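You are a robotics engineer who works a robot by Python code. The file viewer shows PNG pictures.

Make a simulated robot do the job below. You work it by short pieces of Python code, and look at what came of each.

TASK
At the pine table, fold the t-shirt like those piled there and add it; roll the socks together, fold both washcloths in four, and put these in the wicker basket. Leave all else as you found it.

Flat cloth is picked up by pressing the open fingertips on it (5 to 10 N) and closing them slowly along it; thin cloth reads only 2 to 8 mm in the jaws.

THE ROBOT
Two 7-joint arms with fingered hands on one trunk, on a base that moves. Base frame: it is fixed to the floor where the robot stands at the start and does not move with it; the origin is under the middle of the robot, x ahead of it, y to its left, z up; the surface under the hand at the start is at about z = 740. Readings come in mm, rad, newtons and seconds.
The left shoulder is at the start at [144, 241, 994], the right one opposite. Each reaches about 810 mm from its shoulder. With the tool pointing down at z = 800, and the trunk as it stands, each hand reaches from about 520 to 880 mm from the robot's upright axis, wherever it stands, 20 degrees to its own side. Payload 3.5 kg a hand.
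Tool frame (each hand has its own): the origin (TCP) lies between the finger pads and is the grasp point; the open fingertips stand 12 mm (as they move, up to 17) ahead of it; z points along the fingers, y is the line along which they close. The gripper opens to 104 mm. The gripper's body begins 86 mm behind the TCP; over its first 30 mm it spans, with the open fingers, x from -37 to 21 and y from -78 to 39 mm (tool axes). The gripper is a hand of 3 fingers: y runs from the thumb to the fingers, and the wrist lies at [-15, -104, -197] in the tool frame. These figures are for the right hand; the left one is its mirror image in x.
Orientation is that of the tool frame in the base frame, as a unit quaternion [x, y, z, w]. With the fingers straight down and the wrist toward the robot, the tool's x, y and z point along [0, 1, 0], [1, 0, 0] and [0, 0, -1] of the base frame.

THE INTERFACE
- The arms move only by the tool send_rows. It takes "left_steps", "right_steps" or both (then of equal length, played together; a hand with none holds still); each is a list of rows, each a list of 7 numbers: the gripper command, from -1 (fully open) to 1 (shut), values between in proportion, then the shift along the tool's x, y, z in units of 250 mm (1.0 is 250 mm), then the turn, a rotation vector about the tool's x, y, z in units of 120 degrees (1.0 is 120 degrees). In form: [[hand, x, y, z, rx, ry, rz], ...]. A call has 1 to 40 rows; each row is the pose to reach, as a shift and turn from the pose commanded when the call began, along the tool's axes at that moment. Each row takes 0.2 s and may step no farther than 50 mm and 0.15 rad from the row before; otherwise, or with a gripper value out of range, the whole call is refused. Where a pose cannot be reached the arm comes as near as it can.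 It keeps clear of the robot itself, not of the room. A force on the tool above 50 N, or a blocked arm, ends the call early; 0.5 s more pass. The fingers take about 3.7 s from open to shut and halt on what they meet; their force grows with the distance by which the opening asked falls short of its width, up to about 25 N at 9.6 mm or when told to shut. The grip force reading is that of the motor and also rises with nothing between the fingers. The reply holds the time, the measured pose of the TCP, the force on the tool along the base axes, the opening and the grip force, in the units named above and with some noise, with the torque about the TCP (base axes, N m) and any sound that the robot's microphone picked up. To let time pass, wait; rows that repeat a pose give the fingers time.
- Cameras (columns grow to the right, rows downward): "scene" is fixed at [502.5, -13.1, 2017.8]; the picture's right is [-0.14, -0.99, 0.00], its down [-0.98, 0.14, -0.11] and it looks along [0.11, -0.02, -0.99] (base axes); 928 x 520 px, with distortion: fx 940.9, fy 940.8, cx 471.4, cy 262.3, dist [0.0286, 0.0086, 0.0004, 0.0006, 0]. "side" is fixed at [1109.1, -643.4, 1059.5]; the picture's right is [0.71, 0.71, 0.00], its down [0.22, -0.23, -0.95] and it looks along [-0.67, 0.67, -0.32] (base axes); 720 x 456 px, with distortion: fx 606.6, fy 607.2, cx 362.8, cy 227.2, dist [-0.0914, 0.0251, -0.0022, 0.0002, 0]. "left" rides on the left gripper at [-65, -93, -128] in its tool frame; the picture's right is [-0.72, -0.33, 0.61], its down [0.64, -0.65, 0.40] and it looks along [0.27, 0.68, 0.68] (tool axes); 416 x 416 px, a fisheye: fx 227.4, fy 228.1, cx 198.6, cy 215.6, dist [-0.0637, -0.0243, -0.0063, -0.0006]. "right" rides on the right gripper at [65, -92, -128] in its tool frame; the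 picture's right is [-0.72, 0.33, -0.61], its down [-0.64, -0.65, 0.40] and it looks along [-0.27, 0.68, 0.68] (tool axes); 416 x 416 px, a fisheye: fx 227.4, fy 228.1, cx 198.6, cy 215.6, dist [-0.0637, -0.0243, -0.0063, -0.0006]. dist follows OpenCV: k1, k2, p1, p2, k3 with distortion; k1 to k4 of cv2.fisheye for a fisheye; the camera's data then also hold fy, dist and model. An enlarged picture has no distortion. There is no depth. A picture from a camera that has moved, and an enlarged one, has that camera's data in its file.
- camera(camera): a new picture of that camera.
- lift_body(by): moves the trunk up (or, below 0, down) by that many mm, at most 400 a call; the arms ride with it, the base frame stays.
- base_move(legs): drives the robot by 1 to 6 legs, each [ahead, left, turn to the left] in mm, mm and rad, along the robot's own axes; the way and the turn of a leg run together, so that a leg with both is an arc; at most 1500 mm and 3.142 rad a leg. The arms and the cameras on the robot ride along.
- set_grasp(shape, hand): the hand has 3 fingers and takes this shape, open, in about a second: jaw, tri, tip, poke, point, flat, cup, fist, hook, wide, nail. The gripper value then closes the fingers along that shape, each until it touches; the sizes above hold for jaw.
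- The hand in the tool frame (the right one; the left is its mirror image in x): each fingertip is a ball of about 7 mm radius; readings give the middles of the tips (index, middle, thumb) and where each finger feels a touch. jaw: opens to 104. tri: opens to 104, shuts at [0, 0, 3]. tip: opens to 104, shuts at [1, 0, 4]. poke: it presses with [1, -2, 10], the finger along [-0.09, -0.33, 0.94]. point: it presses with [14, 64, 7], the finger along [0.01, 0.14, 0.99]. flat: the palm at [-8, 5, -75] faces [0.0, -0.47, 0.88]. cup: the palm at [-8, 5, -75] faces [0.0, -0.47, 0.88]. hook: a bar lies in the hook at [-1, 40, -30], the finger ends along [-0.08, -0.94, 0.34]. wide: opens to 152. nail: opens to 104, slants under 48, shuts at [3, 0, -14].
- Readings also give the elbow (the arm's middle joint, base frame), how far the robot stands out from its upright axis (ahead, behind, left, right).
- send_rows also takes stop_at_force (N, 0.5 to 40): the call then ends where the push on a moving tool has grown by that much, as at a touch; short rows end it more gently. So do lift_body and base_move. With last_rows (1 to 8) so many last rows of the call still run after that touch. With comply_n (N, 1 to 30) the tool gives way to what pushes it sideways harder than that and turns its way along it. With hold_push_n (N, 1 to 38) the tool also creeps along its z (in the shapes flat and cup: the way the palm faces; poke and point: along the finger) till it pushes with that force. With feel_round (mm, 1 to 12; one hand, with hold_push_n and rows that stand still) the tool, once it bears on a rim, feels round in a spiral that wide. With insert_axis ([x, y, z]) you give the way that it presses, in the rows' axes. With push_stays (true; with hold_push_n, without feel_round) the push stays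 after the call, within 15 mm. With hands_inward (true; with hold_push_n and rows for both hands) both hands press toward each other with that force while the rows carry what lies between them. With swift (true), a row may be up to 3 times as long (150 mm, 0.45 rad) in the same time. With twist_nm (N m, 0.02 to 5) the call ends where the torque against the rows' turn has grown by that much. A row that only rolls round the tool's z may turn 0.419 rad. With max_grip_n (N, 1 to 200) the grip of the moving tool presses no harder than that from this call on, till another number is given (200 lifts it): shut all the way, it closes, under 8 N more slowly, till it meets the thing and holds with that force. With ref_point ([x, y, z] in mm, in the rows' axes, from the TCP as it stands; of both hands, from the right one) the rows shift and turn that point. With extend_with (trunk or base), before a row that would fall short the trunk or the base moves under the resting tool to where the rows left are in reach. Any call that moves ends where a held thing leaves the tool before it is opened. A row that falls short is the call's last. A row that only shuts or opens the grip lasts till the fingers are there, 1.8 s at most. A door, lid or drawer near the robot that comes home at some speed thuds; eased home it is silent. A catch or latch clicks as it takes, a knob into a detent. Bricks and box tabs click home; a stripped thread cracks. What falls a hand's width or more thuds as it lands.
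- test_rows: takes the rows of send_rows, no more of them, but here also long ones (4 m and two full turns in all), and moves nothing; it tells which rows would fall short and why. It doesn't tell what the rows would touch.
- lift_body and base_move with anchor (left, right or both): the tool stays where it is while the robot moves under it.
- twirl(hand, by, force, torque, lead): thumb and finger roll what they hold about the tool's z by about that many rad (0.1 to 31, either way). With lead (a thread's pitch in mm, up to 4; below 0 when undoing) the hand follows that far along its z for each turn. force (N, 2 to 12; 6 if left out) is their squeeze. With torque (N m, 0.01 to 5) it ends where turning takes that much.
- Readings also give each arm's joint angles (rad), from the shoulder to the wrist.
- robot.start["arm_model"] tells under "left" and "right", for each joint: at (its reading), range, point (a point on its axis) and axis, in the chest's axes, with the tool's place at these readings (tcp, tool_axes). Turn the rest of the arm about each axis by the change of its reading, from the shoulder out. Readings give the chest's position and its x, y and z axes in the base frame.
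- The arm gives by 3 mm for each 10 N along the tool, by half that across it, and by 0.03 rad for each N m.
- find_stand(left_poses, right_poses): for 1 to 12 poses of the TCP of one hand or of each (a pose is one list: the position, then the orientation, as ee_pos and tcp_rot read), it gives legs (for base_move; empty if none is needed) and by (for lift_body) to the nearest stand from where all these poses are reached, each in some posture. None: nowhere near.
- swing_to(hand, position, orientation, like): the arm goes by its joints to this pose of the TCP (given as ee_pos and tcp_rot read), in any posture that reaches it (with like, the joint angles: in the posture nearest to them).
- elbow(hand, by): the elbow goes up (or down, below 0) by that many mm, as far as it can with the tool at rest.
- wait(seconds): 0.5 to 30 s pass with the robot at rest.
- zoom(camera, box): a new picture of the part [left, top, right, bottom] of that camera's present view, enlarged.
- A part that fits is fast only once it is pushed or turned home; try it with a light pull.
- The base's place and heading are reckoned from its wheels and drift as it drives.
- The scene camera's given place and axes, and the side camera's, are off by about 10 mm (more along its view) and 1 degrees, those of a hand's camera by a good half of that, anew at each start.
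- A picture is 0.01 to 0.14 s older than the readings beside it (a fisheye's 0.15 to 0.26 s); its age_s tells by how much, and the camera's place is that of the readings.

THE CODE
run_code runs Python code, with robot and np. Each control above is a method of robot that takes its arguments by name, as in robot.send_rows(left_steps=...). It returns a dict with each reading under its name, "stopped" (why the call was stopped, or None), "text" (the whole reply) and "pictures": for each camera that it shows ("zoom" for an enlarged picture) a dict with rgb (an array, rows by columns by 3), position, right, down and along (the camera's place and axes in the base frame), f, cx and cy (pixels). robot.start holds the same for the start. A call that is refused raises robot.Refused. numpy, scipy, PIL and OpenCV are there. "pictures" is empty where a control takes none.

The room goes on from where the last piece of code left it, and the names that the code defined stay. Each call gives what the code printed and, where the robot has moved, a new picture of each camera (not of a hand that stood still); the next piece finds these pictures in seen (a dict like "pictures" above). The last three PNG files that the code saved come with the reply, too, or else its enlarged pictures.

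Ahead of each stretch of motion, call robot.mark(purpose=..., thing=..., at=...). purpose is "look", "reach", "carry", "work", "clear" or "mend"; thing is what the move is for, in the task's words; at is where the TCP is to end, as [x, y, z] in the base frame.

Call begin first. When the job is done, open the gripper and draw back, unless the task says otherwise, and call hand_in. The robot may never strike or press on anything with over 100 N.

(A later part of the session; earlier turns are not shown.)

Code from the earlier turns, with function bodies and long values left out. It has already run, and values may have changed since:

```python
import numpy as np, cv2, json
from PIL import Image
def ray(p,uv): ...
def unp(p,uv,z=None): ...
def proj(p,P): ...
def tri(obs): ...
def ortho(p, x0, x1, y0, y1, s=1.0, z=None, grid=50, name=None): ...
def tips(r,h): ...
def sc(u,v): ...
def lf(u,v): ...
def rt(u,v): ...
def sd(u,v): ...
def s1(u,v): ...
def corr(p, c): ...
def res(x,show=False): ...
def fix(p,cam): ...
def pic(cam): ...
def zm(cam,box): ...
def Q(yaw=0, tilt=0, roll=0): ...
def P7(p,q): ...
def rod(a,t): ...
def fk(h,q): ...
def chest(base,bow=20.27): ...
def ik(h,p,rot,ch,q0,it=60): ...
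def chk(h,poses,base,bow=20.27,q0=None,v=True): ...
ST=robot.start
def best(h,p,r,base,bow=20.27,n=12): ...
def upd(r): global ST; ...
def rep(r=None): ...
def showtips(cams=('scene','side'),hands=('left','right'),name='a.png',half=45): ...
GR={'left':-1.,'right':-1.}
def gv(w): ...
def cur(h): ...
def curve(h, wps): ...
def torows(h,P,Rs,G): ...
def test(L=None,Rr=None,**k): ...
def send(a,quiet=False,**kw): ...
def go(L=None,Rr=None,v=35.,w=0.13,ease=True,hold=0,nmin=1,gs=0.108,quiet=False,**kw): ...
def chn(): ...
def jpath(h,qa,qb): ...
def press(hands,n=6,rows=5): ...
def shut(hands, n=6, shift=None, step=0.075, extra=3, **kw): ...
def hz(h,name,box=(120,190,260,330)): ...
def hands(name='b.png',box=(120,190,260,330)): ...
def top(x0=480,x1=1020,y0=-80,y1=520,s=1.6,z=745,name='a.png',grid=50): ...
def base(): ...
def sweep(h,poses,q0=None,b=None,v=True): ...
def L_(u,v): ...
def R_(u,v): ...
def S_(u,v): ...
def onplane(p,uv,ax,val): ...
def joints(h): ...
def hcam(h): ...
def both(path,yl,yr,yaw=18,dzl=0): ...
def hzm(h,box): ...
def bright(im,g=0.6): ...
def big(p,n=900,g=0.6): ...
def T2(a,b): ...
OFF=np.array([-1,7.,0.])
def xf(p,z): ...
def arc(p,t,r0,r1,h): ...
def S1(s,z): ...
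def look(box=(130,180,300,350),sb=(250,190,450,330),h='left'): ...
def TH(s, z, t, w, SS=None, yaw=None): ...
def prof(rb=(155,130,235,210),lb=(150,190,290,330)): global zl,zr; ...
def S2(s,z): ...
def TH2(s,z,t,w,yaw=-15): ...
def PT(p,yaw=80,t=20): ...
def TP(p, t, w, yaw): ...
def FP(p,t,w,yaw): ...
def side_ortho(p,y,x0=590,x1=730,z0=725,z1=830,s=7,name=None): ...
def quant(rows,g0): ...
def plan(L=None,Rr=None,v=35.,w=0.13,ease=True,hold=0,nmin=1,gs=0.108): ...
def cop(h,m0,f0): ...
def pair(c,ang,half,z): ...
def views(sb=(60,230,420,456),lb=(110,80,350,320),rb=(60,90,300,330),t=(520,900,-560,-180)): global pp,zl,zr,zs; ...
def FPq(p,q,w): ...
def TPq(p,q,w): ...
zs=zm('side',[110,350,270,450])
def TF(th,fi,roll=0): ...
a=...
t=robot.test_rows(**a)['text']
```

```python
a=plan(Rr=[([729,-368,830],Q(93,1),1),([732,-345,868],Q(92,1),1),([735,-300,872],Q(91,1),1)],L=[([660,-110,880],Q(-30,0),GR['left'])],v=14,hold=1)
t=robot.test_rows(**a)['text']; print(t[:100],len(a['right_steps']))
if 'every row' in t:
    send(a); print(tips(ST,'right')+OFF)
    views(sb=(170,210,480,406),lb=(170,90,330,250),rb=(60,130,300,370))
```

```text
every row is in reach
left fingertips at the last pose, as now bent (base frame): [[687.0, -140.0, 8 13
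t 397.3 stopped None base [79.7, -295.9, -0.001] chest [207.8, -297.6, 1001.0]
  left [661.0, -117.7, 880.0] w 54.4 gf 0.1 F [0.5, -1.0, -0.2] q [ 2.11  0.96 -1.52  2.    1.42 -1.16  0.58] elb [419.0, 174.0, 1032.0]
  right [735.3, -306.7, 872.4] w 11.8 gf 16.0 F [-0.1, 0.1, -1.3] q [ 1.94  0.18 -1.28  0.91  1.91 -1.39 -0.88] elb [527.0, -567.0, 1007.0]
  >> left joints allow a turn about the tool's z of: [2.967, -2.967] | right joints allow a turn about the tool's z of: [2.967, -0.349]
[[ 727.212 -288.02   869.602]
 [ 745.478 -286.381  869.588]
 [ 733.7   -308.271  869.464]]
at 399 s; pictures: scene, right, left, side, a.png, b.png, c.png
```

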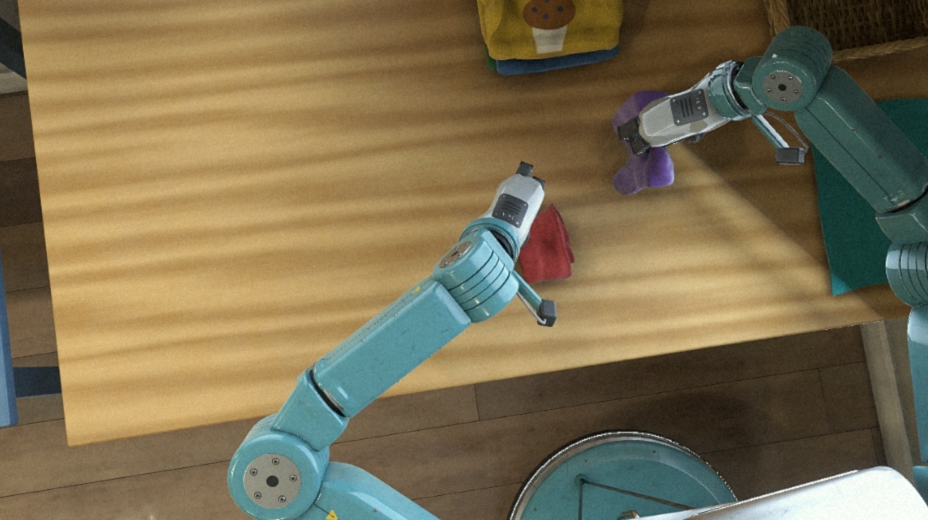

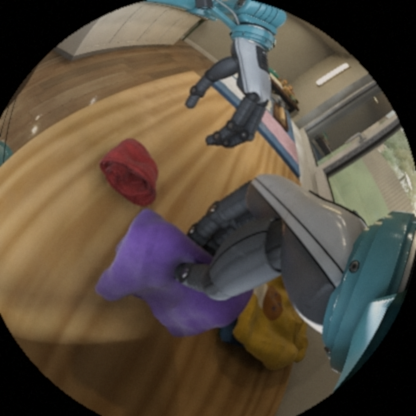

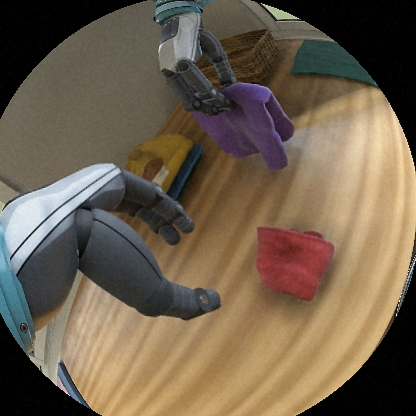

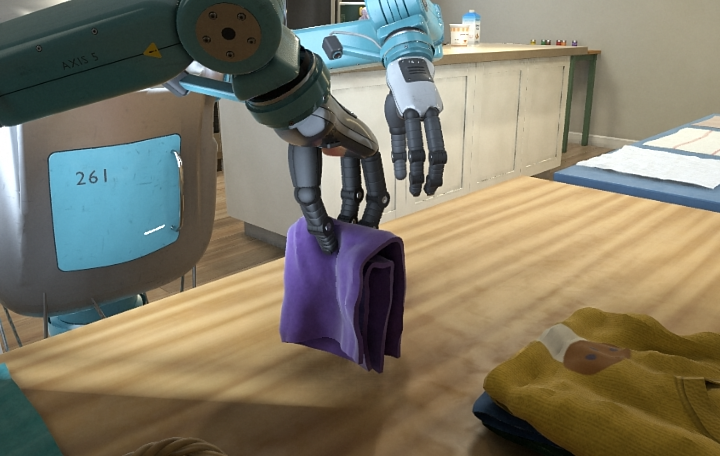

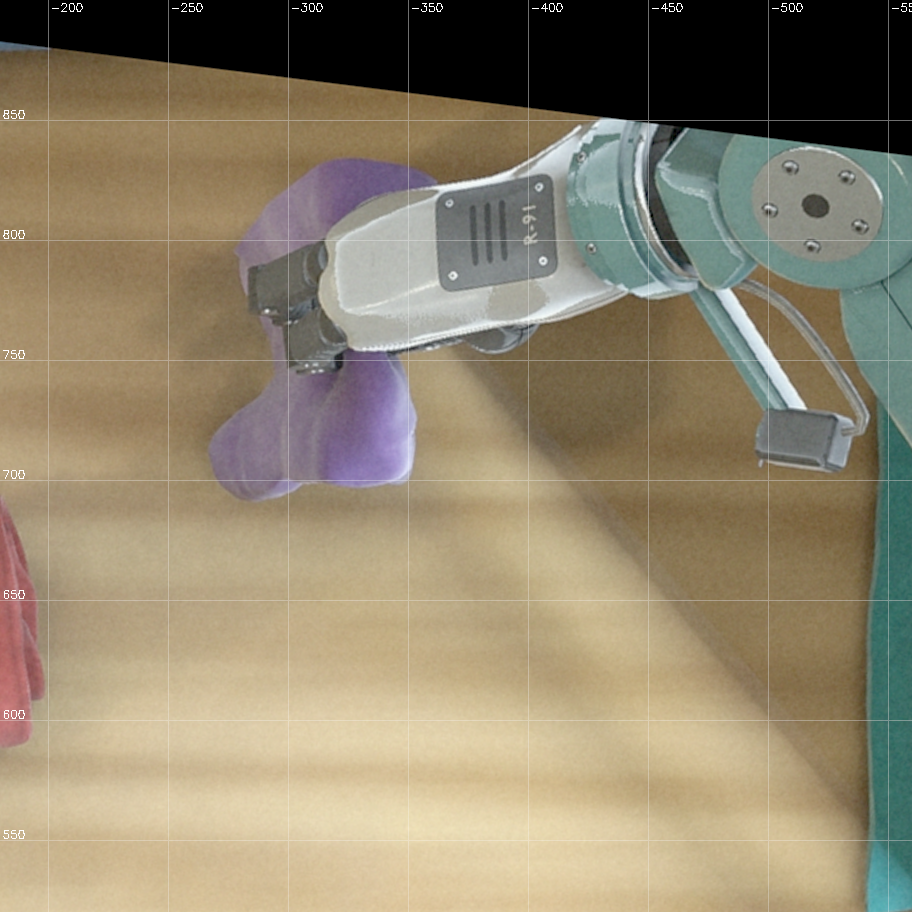

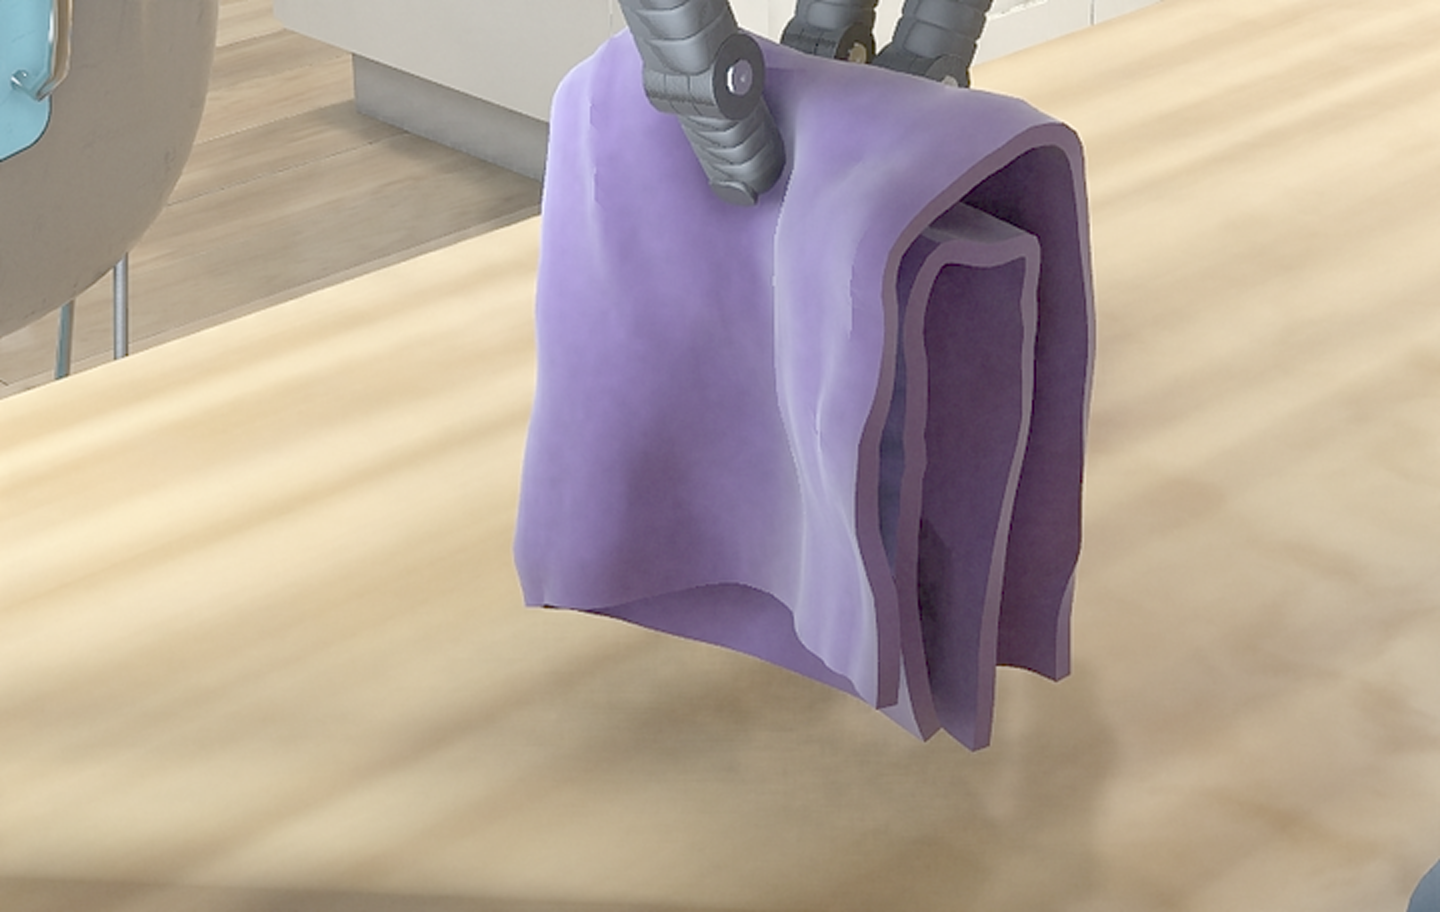

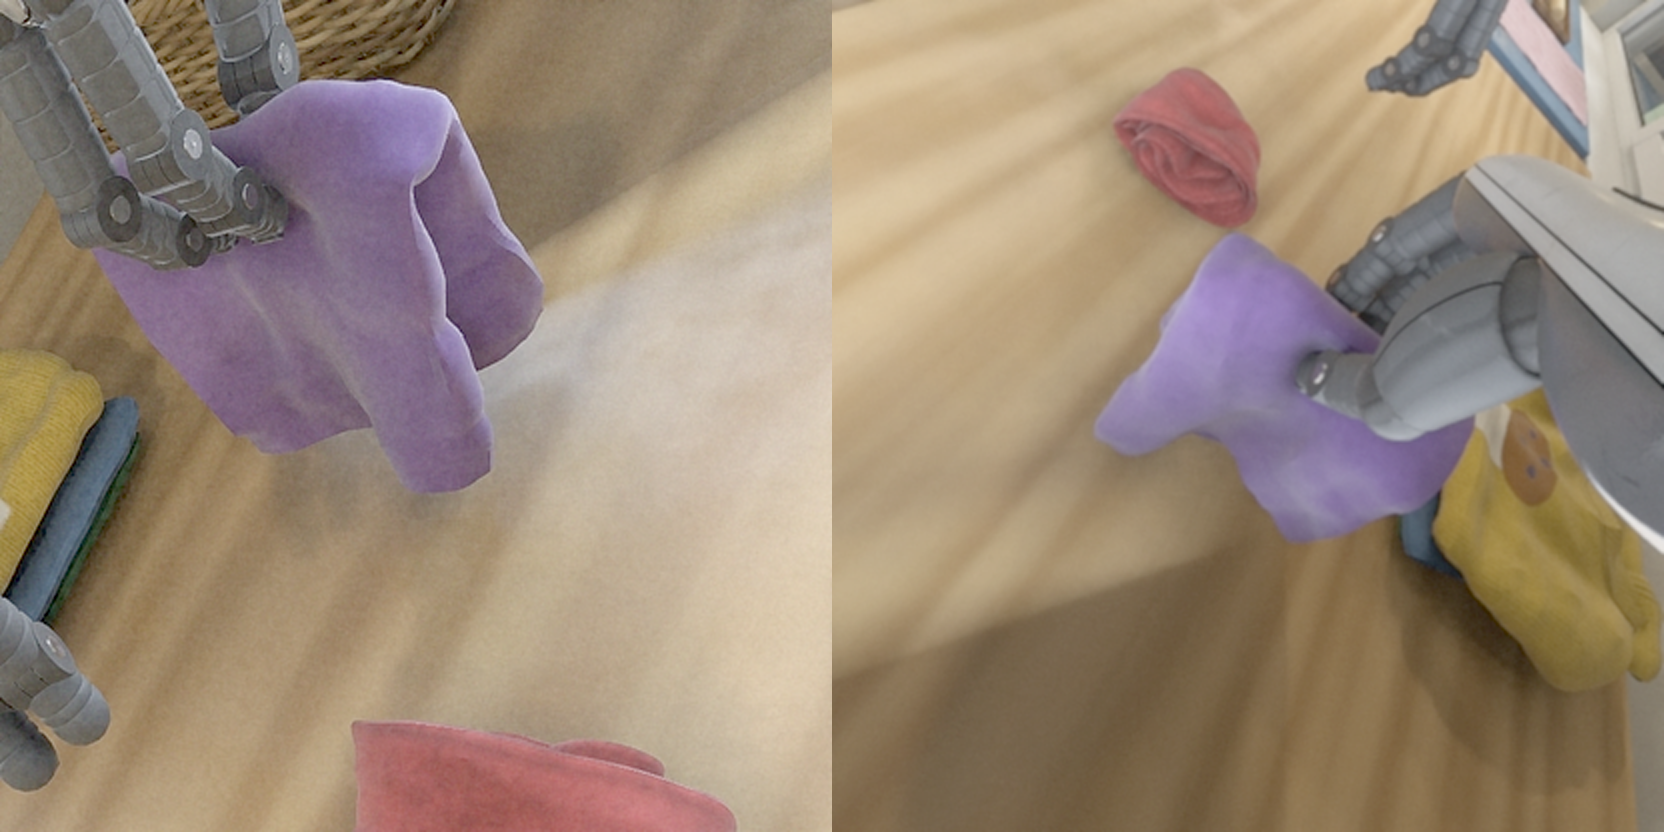

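```python
import inspect
rep()
```

```text
t 397.3 stopped None base [79.7, -295.9, -0.001] chest [207.8, -297.6, 1001.0]
  left [661.0, -117.7, 880.0] w 54.4 gf 0.1 F [0.5, -1.0, -0.2] q [ 2.11  0.96 -1.52  2.    1.42 -1.16  0.58] elb [419.0, 174.0, 1032.0]
  right [735.3, -306.7, 872.4] w 11.8 gf 16.0 F [-0.1, 0.1, -1.3] q [ 1.94  0.18 -1.28  0.91  1.91 -1.39 -0.88] elb [527.0, -567.0, 1007.0]
at 399 s; pictures: none, as the robot has not moved
```

```python
views(sb=(60,150,480,456),t=(480,1150,-830,-60))
s=pic('side'); Image.fromarray(cv2.resize(bright(s['rgb'],0.6),None,fx=1.6,fy=1.6,interpolation=cv2.INTER_CUBIC)).save('b.png')
```

```text
at 399 s; pictures: a.png, c.png, b.png
```

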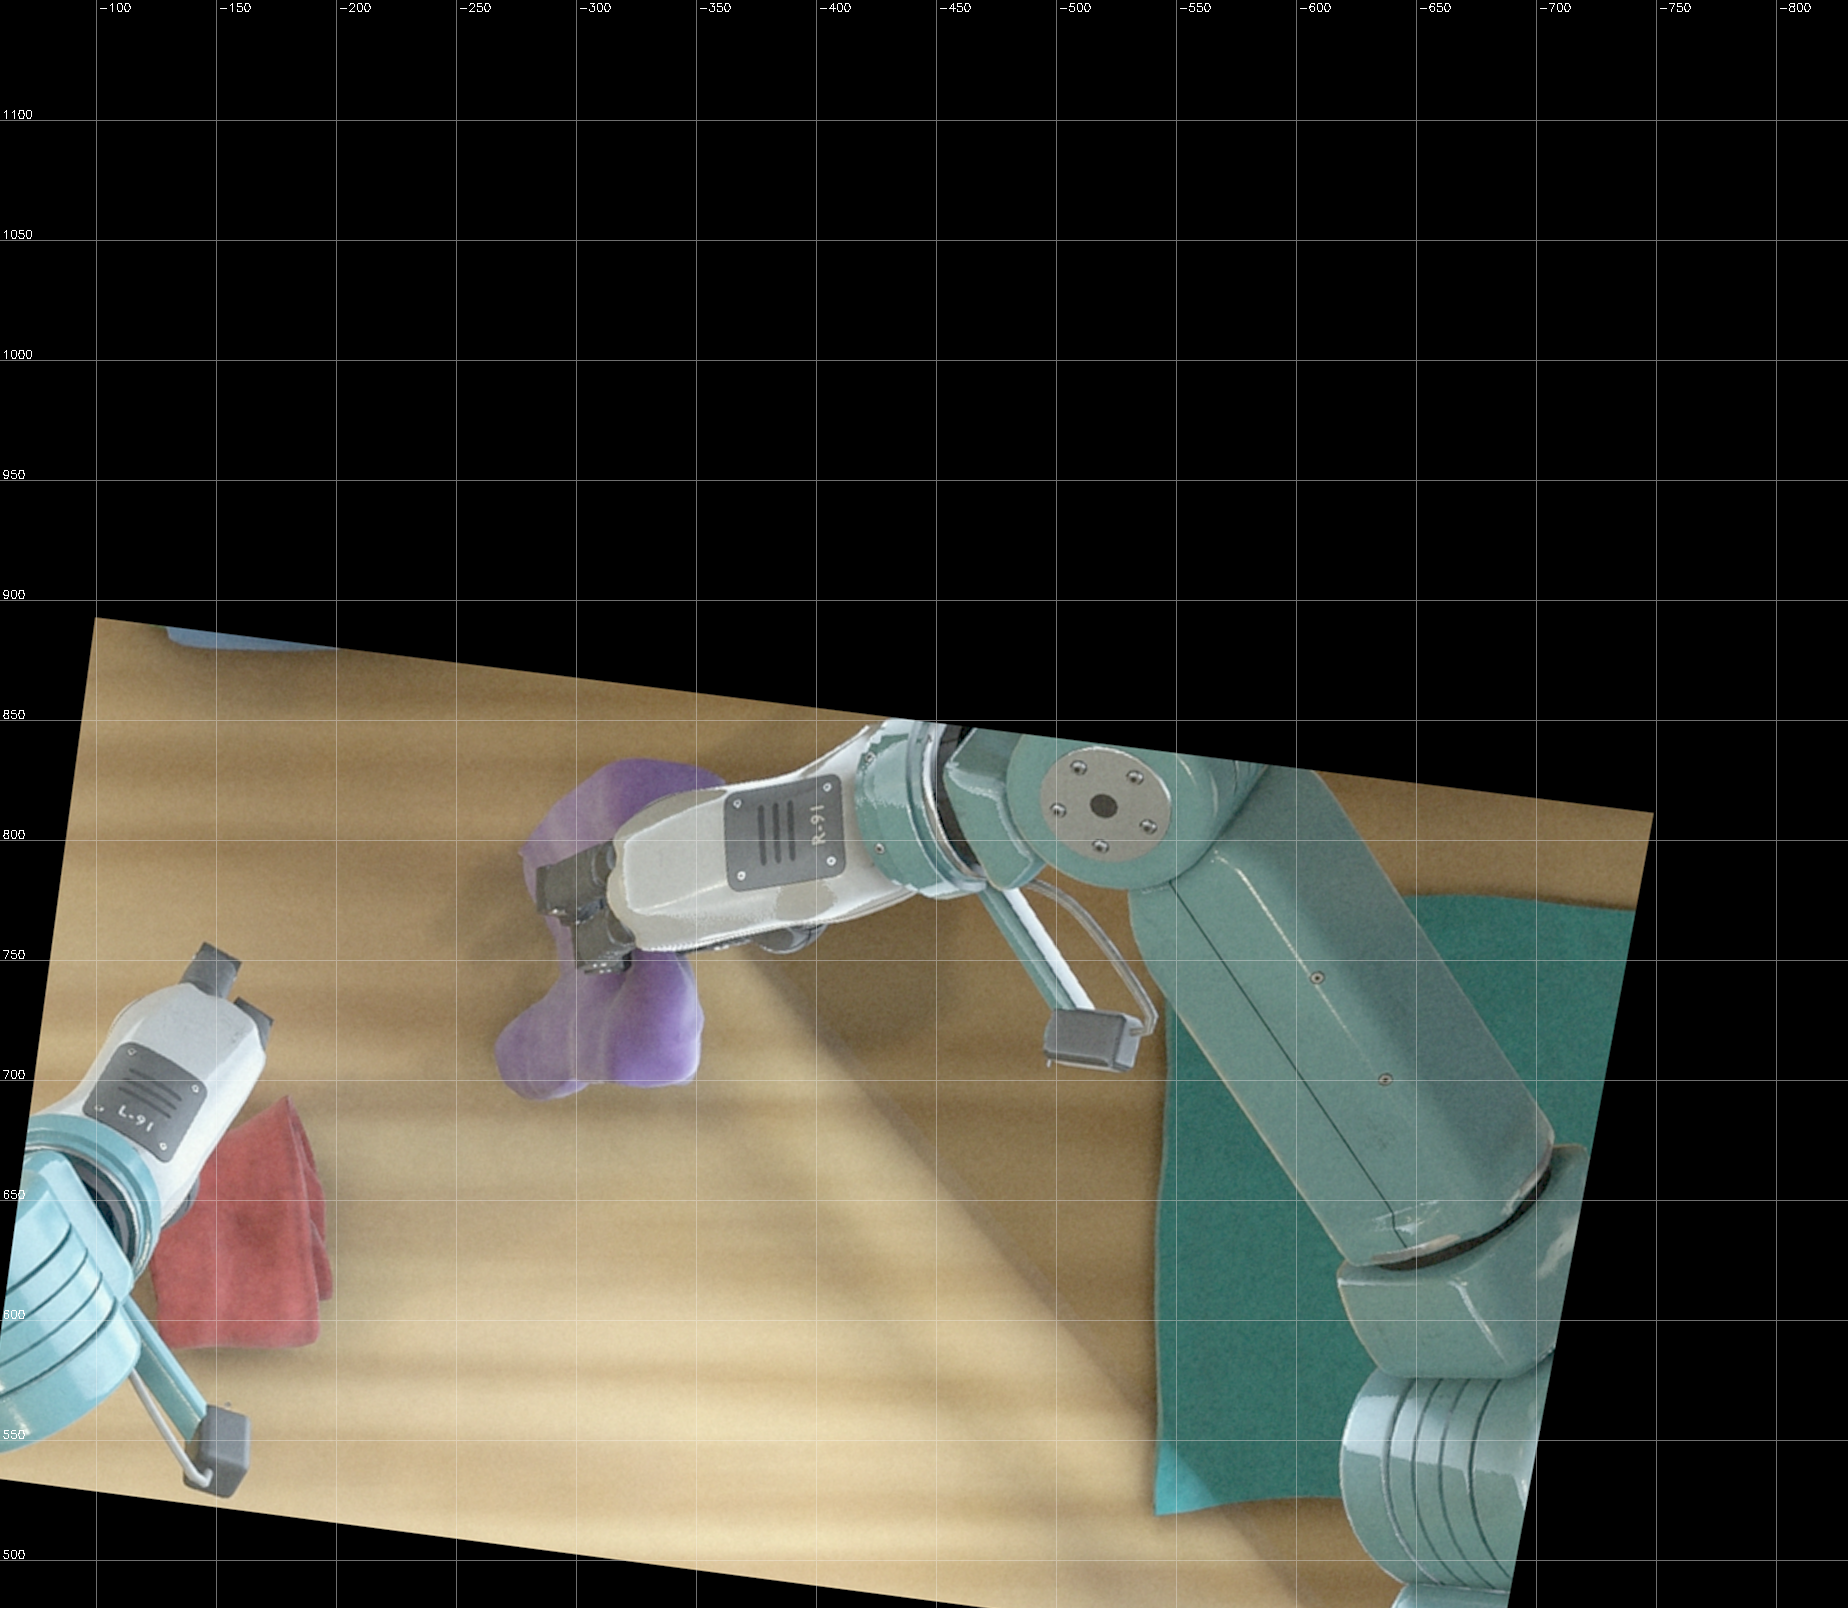

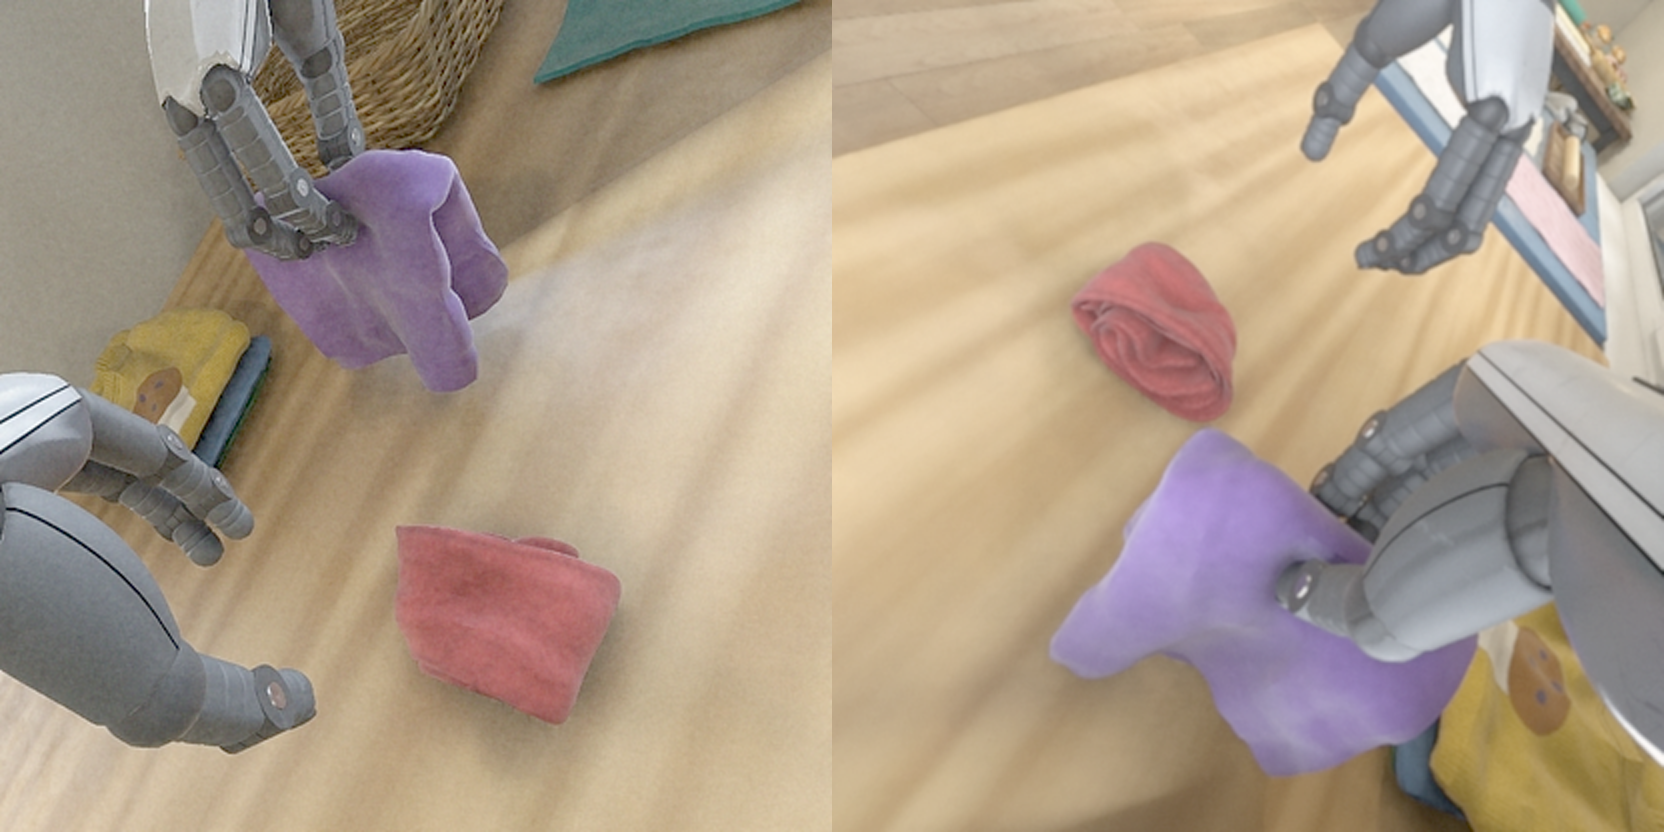

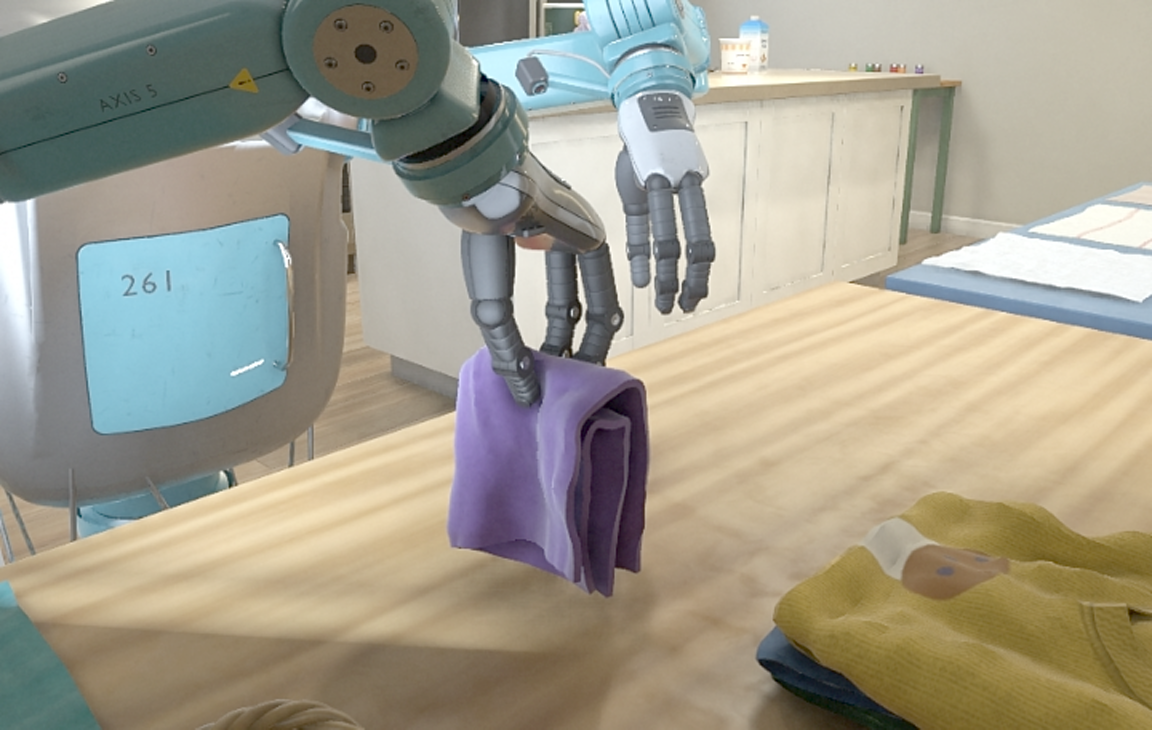

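```python
X=755
wp=[([748,-245,874],Q(91,1),1),([X,-213,866],Q(91,2),1),([X,-216,851],Q(91,4),1),([X,-240,838],Q(91,8),1),([X,-268,828],Q(91,13),1),([X,-292,813],Q(91,19),1),([X,-311,794],Q(91,25),1),([X,-324,775],Q(91,30),1)]
a=plan(Rr=wp,v=14)
print(len(a['right_steps']),robot.test_rows(**a)['text'][:300])
if 'every row' in robot.test_rows(**a)['text']:
    robot.mark(purpose='work',thing='purple washcloth: second fold, lay it down',at=[X,-331,775])
    send(a)
    views(sb=(180,200,520,440),t=(560,900,-500,-100))
```

```text
19 right hand would fall short: row 7 (row 7: the arm is stretched; short by 8.0 mm and 0.0 rad; another posture of the arm reaches the last pose; with extend_with the robot looks for a place from which the rows are in reach)
right fingertips at the last pose, as now bent (base frame): [[749.0, -318.0,
at 399 s; pictures: scene, side
```

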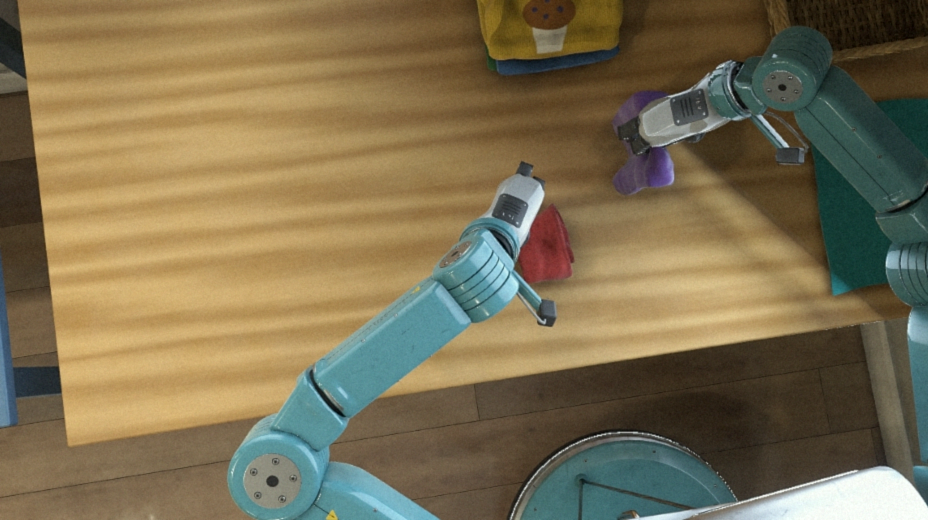

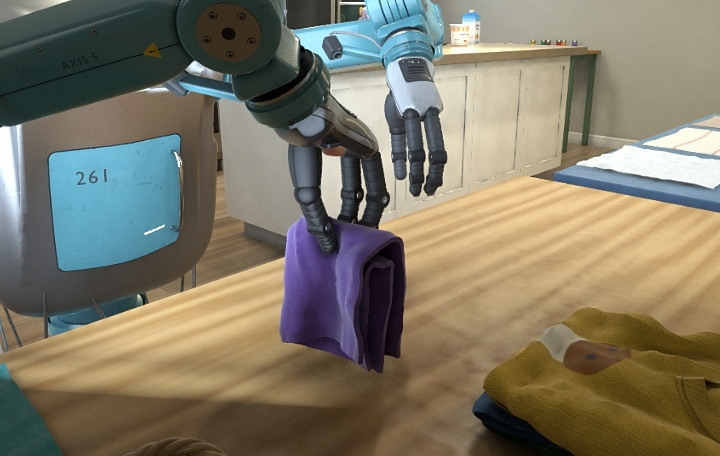

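```python
yw=72; u=np.array([np.cos(np.radians(yw)),np.sin(np.radians(yw)),0]); P0=np.array([764,-218,0.])
arc=[(0,866,2),(3,851,4),(27,838,8),(55,828,13),(79,813,19),(98,794,25),(111,775,30)]
wp=[([752,-248,874],Q(79,1),1)]+[(P0-u*d+[0,0,z],Q(yw,t),1) for d,z,t in arc]
a=plan(Rr=wp,v=14)
tx=robot.test_rows(**a)['text']; print(len(a['right_steps']),tx[:300])
if 'every row' in tx:
    robot.mark(purpose='work',thing='purple washcloth: second fold, lay it down',at=list(np.round(wp[-1][0]-OFF)))
    send(a)
    views(sb=(180,200,520,440),t=(560,860,-500,-130))
```

```text
19 every row is in reach
right fingertips at the last pose, as now bent (base frame): [[728.0, -316.0, 777.0], [745.0, -322.0, 779.0], [728.0, -336.0, 768.0]]
t 402.6 stopped None base [79.7, -295.9, -0.001] chest [208.0, -297.6, 1000.6]
  left [661.0, -117.5, 879.8] w 54.4 gf 0.1 F [-0.1, -0.7, 0.3] q [ 2.11  0.96 -1.52  2.    1.42 -1.16  0.58] elb [419.0, 174.0, 1032.0]
  right [730.5, -330.7, 774.1] w 11.8 gf 16.0 F [-0.6, 2.7, -3.1] q [ 1.44  0.6  -1.14  1.45  1.94 -0.69 -0.86] elb [465.0, -686.0, 880.0]
  >> right joints allow a turn about the tool's z of: [0.175, -1.396]
at 403 s; pictures: scene, right, side, a.png, b.png, c.png
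```

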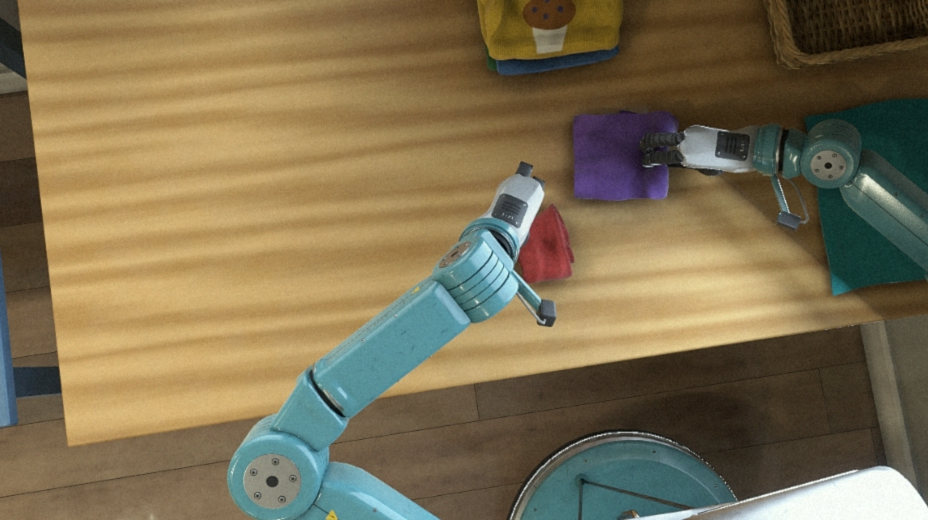

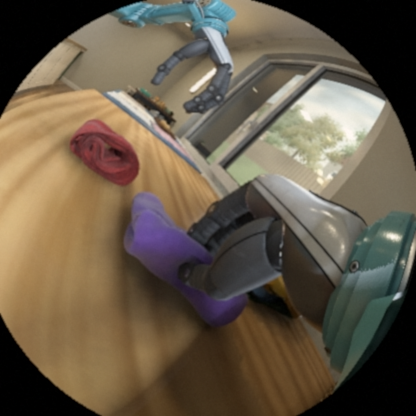

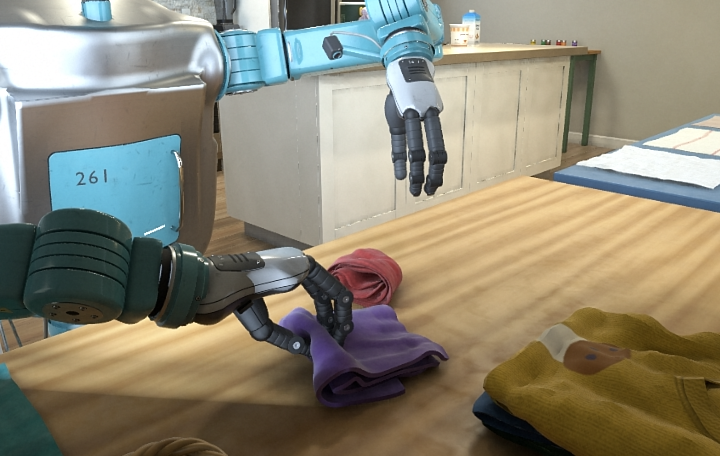

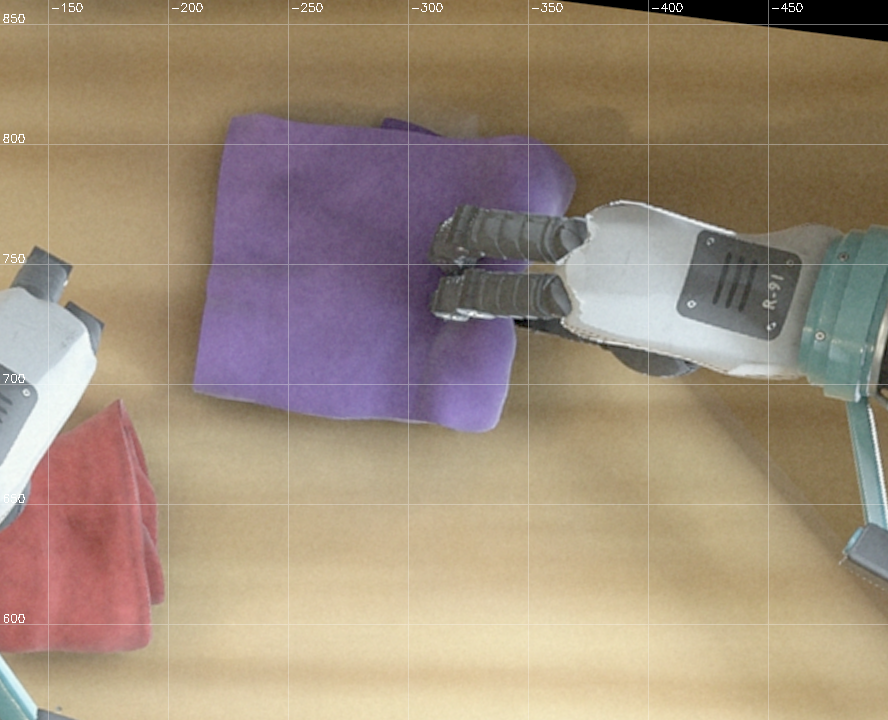

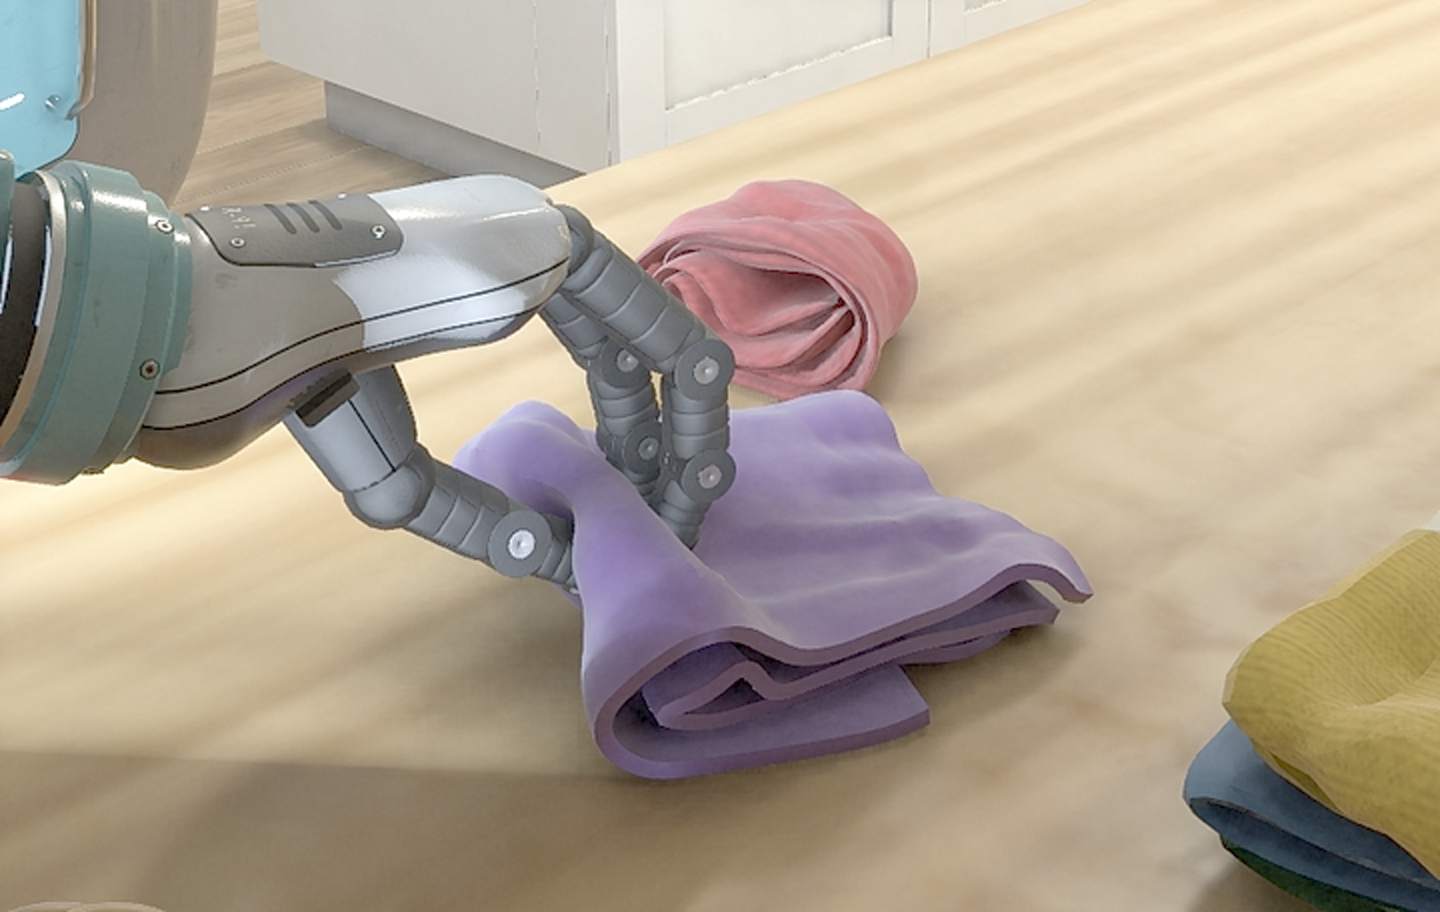

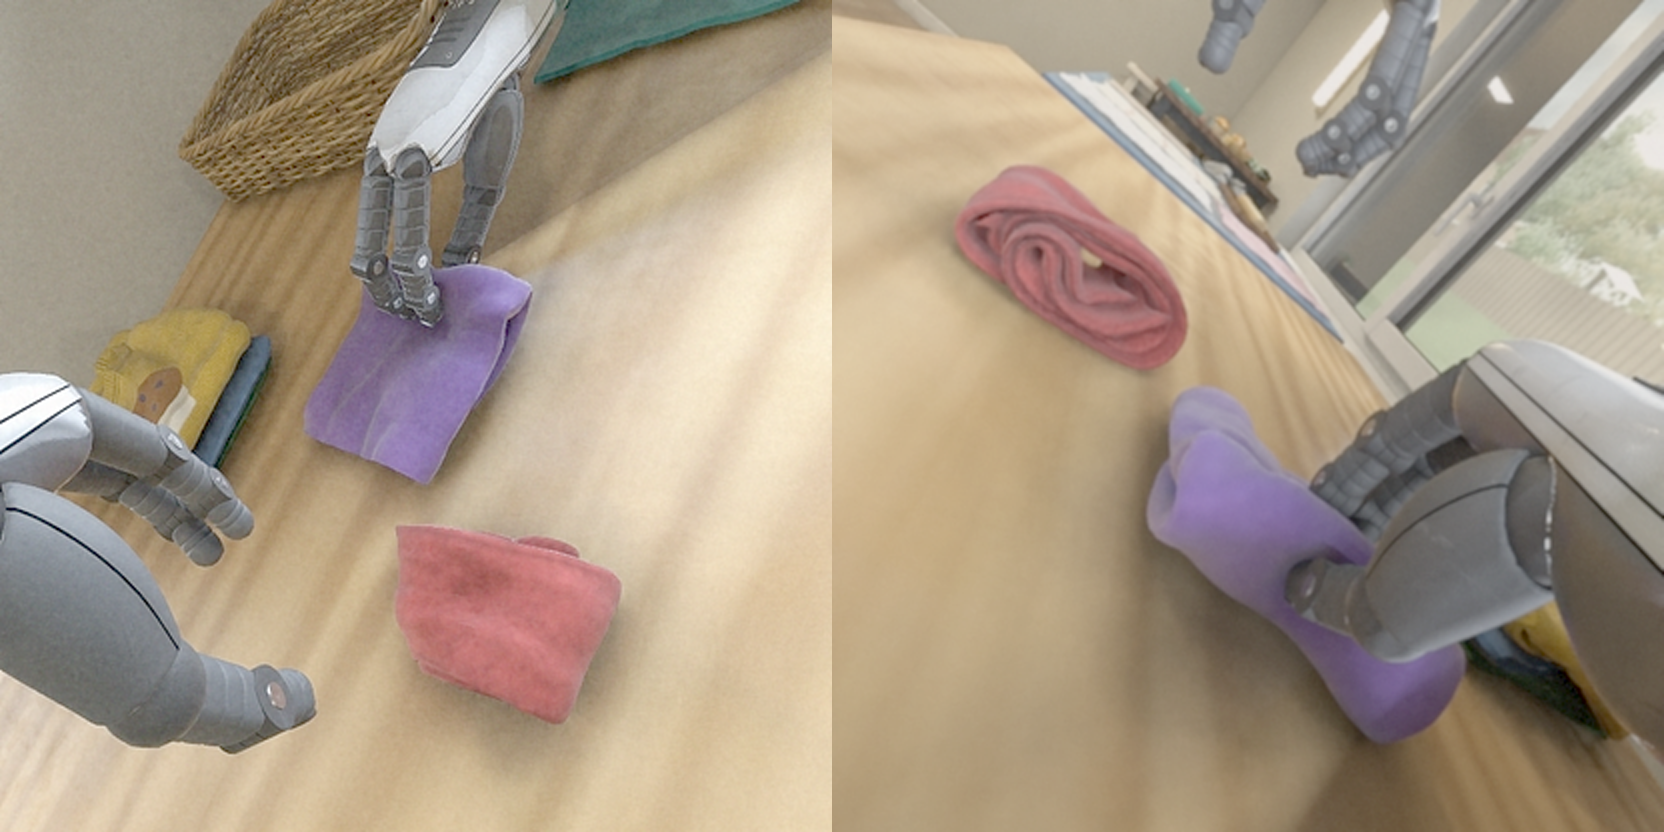

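```python
z1=zm('side',[300,330,460,420]); Image.fromarray(cv2.resize(bright(z1['rgb'],0.42),None,fx=2,fy=2,interpolation=cv2.INTER_CUBIC)).save('b.png')
z2=hzm('left',[190,145,275,230]); z3=hzm('right',[130,180,260,330]); Image.fromarray(np.hstack([big(z2,832,0.5),big(z3,832,0.5)])).save('c.png')
print(z1['rgb'].shape,z2['rgb'].shape,z3['rgb'].shape)
for n,uv,z in[('bottom end far corner',(930,720),742),('top end',(1090,600),765),('2nd end',(1055,615),755),('loop bottom',(640,775),742),('round',(1010,637),745)]:
    print(n,unp(zs,(uv[0]/2,uv[1]/2),z).round())
print(tips(ST,'right')+OFF)
```

```text
(456, 720, 3) (416, 416, 3) (416, 416, 3)
bottom end far corner [[ 811. -291.  742.]]
top end [[ 828. -252.  765.]]
2nd end [[ 816. -250.  755.]]
loop bottom [[ 778. -354.  742.]]
round [[ 805. -253.  745.]]
[[ 727.377 -308.325  777.366]
 [ 744.343 -312.428  778.361]
 [ 728.634 -328.574  769.399]]
at 403 s; pictures: b.png, c.png
```

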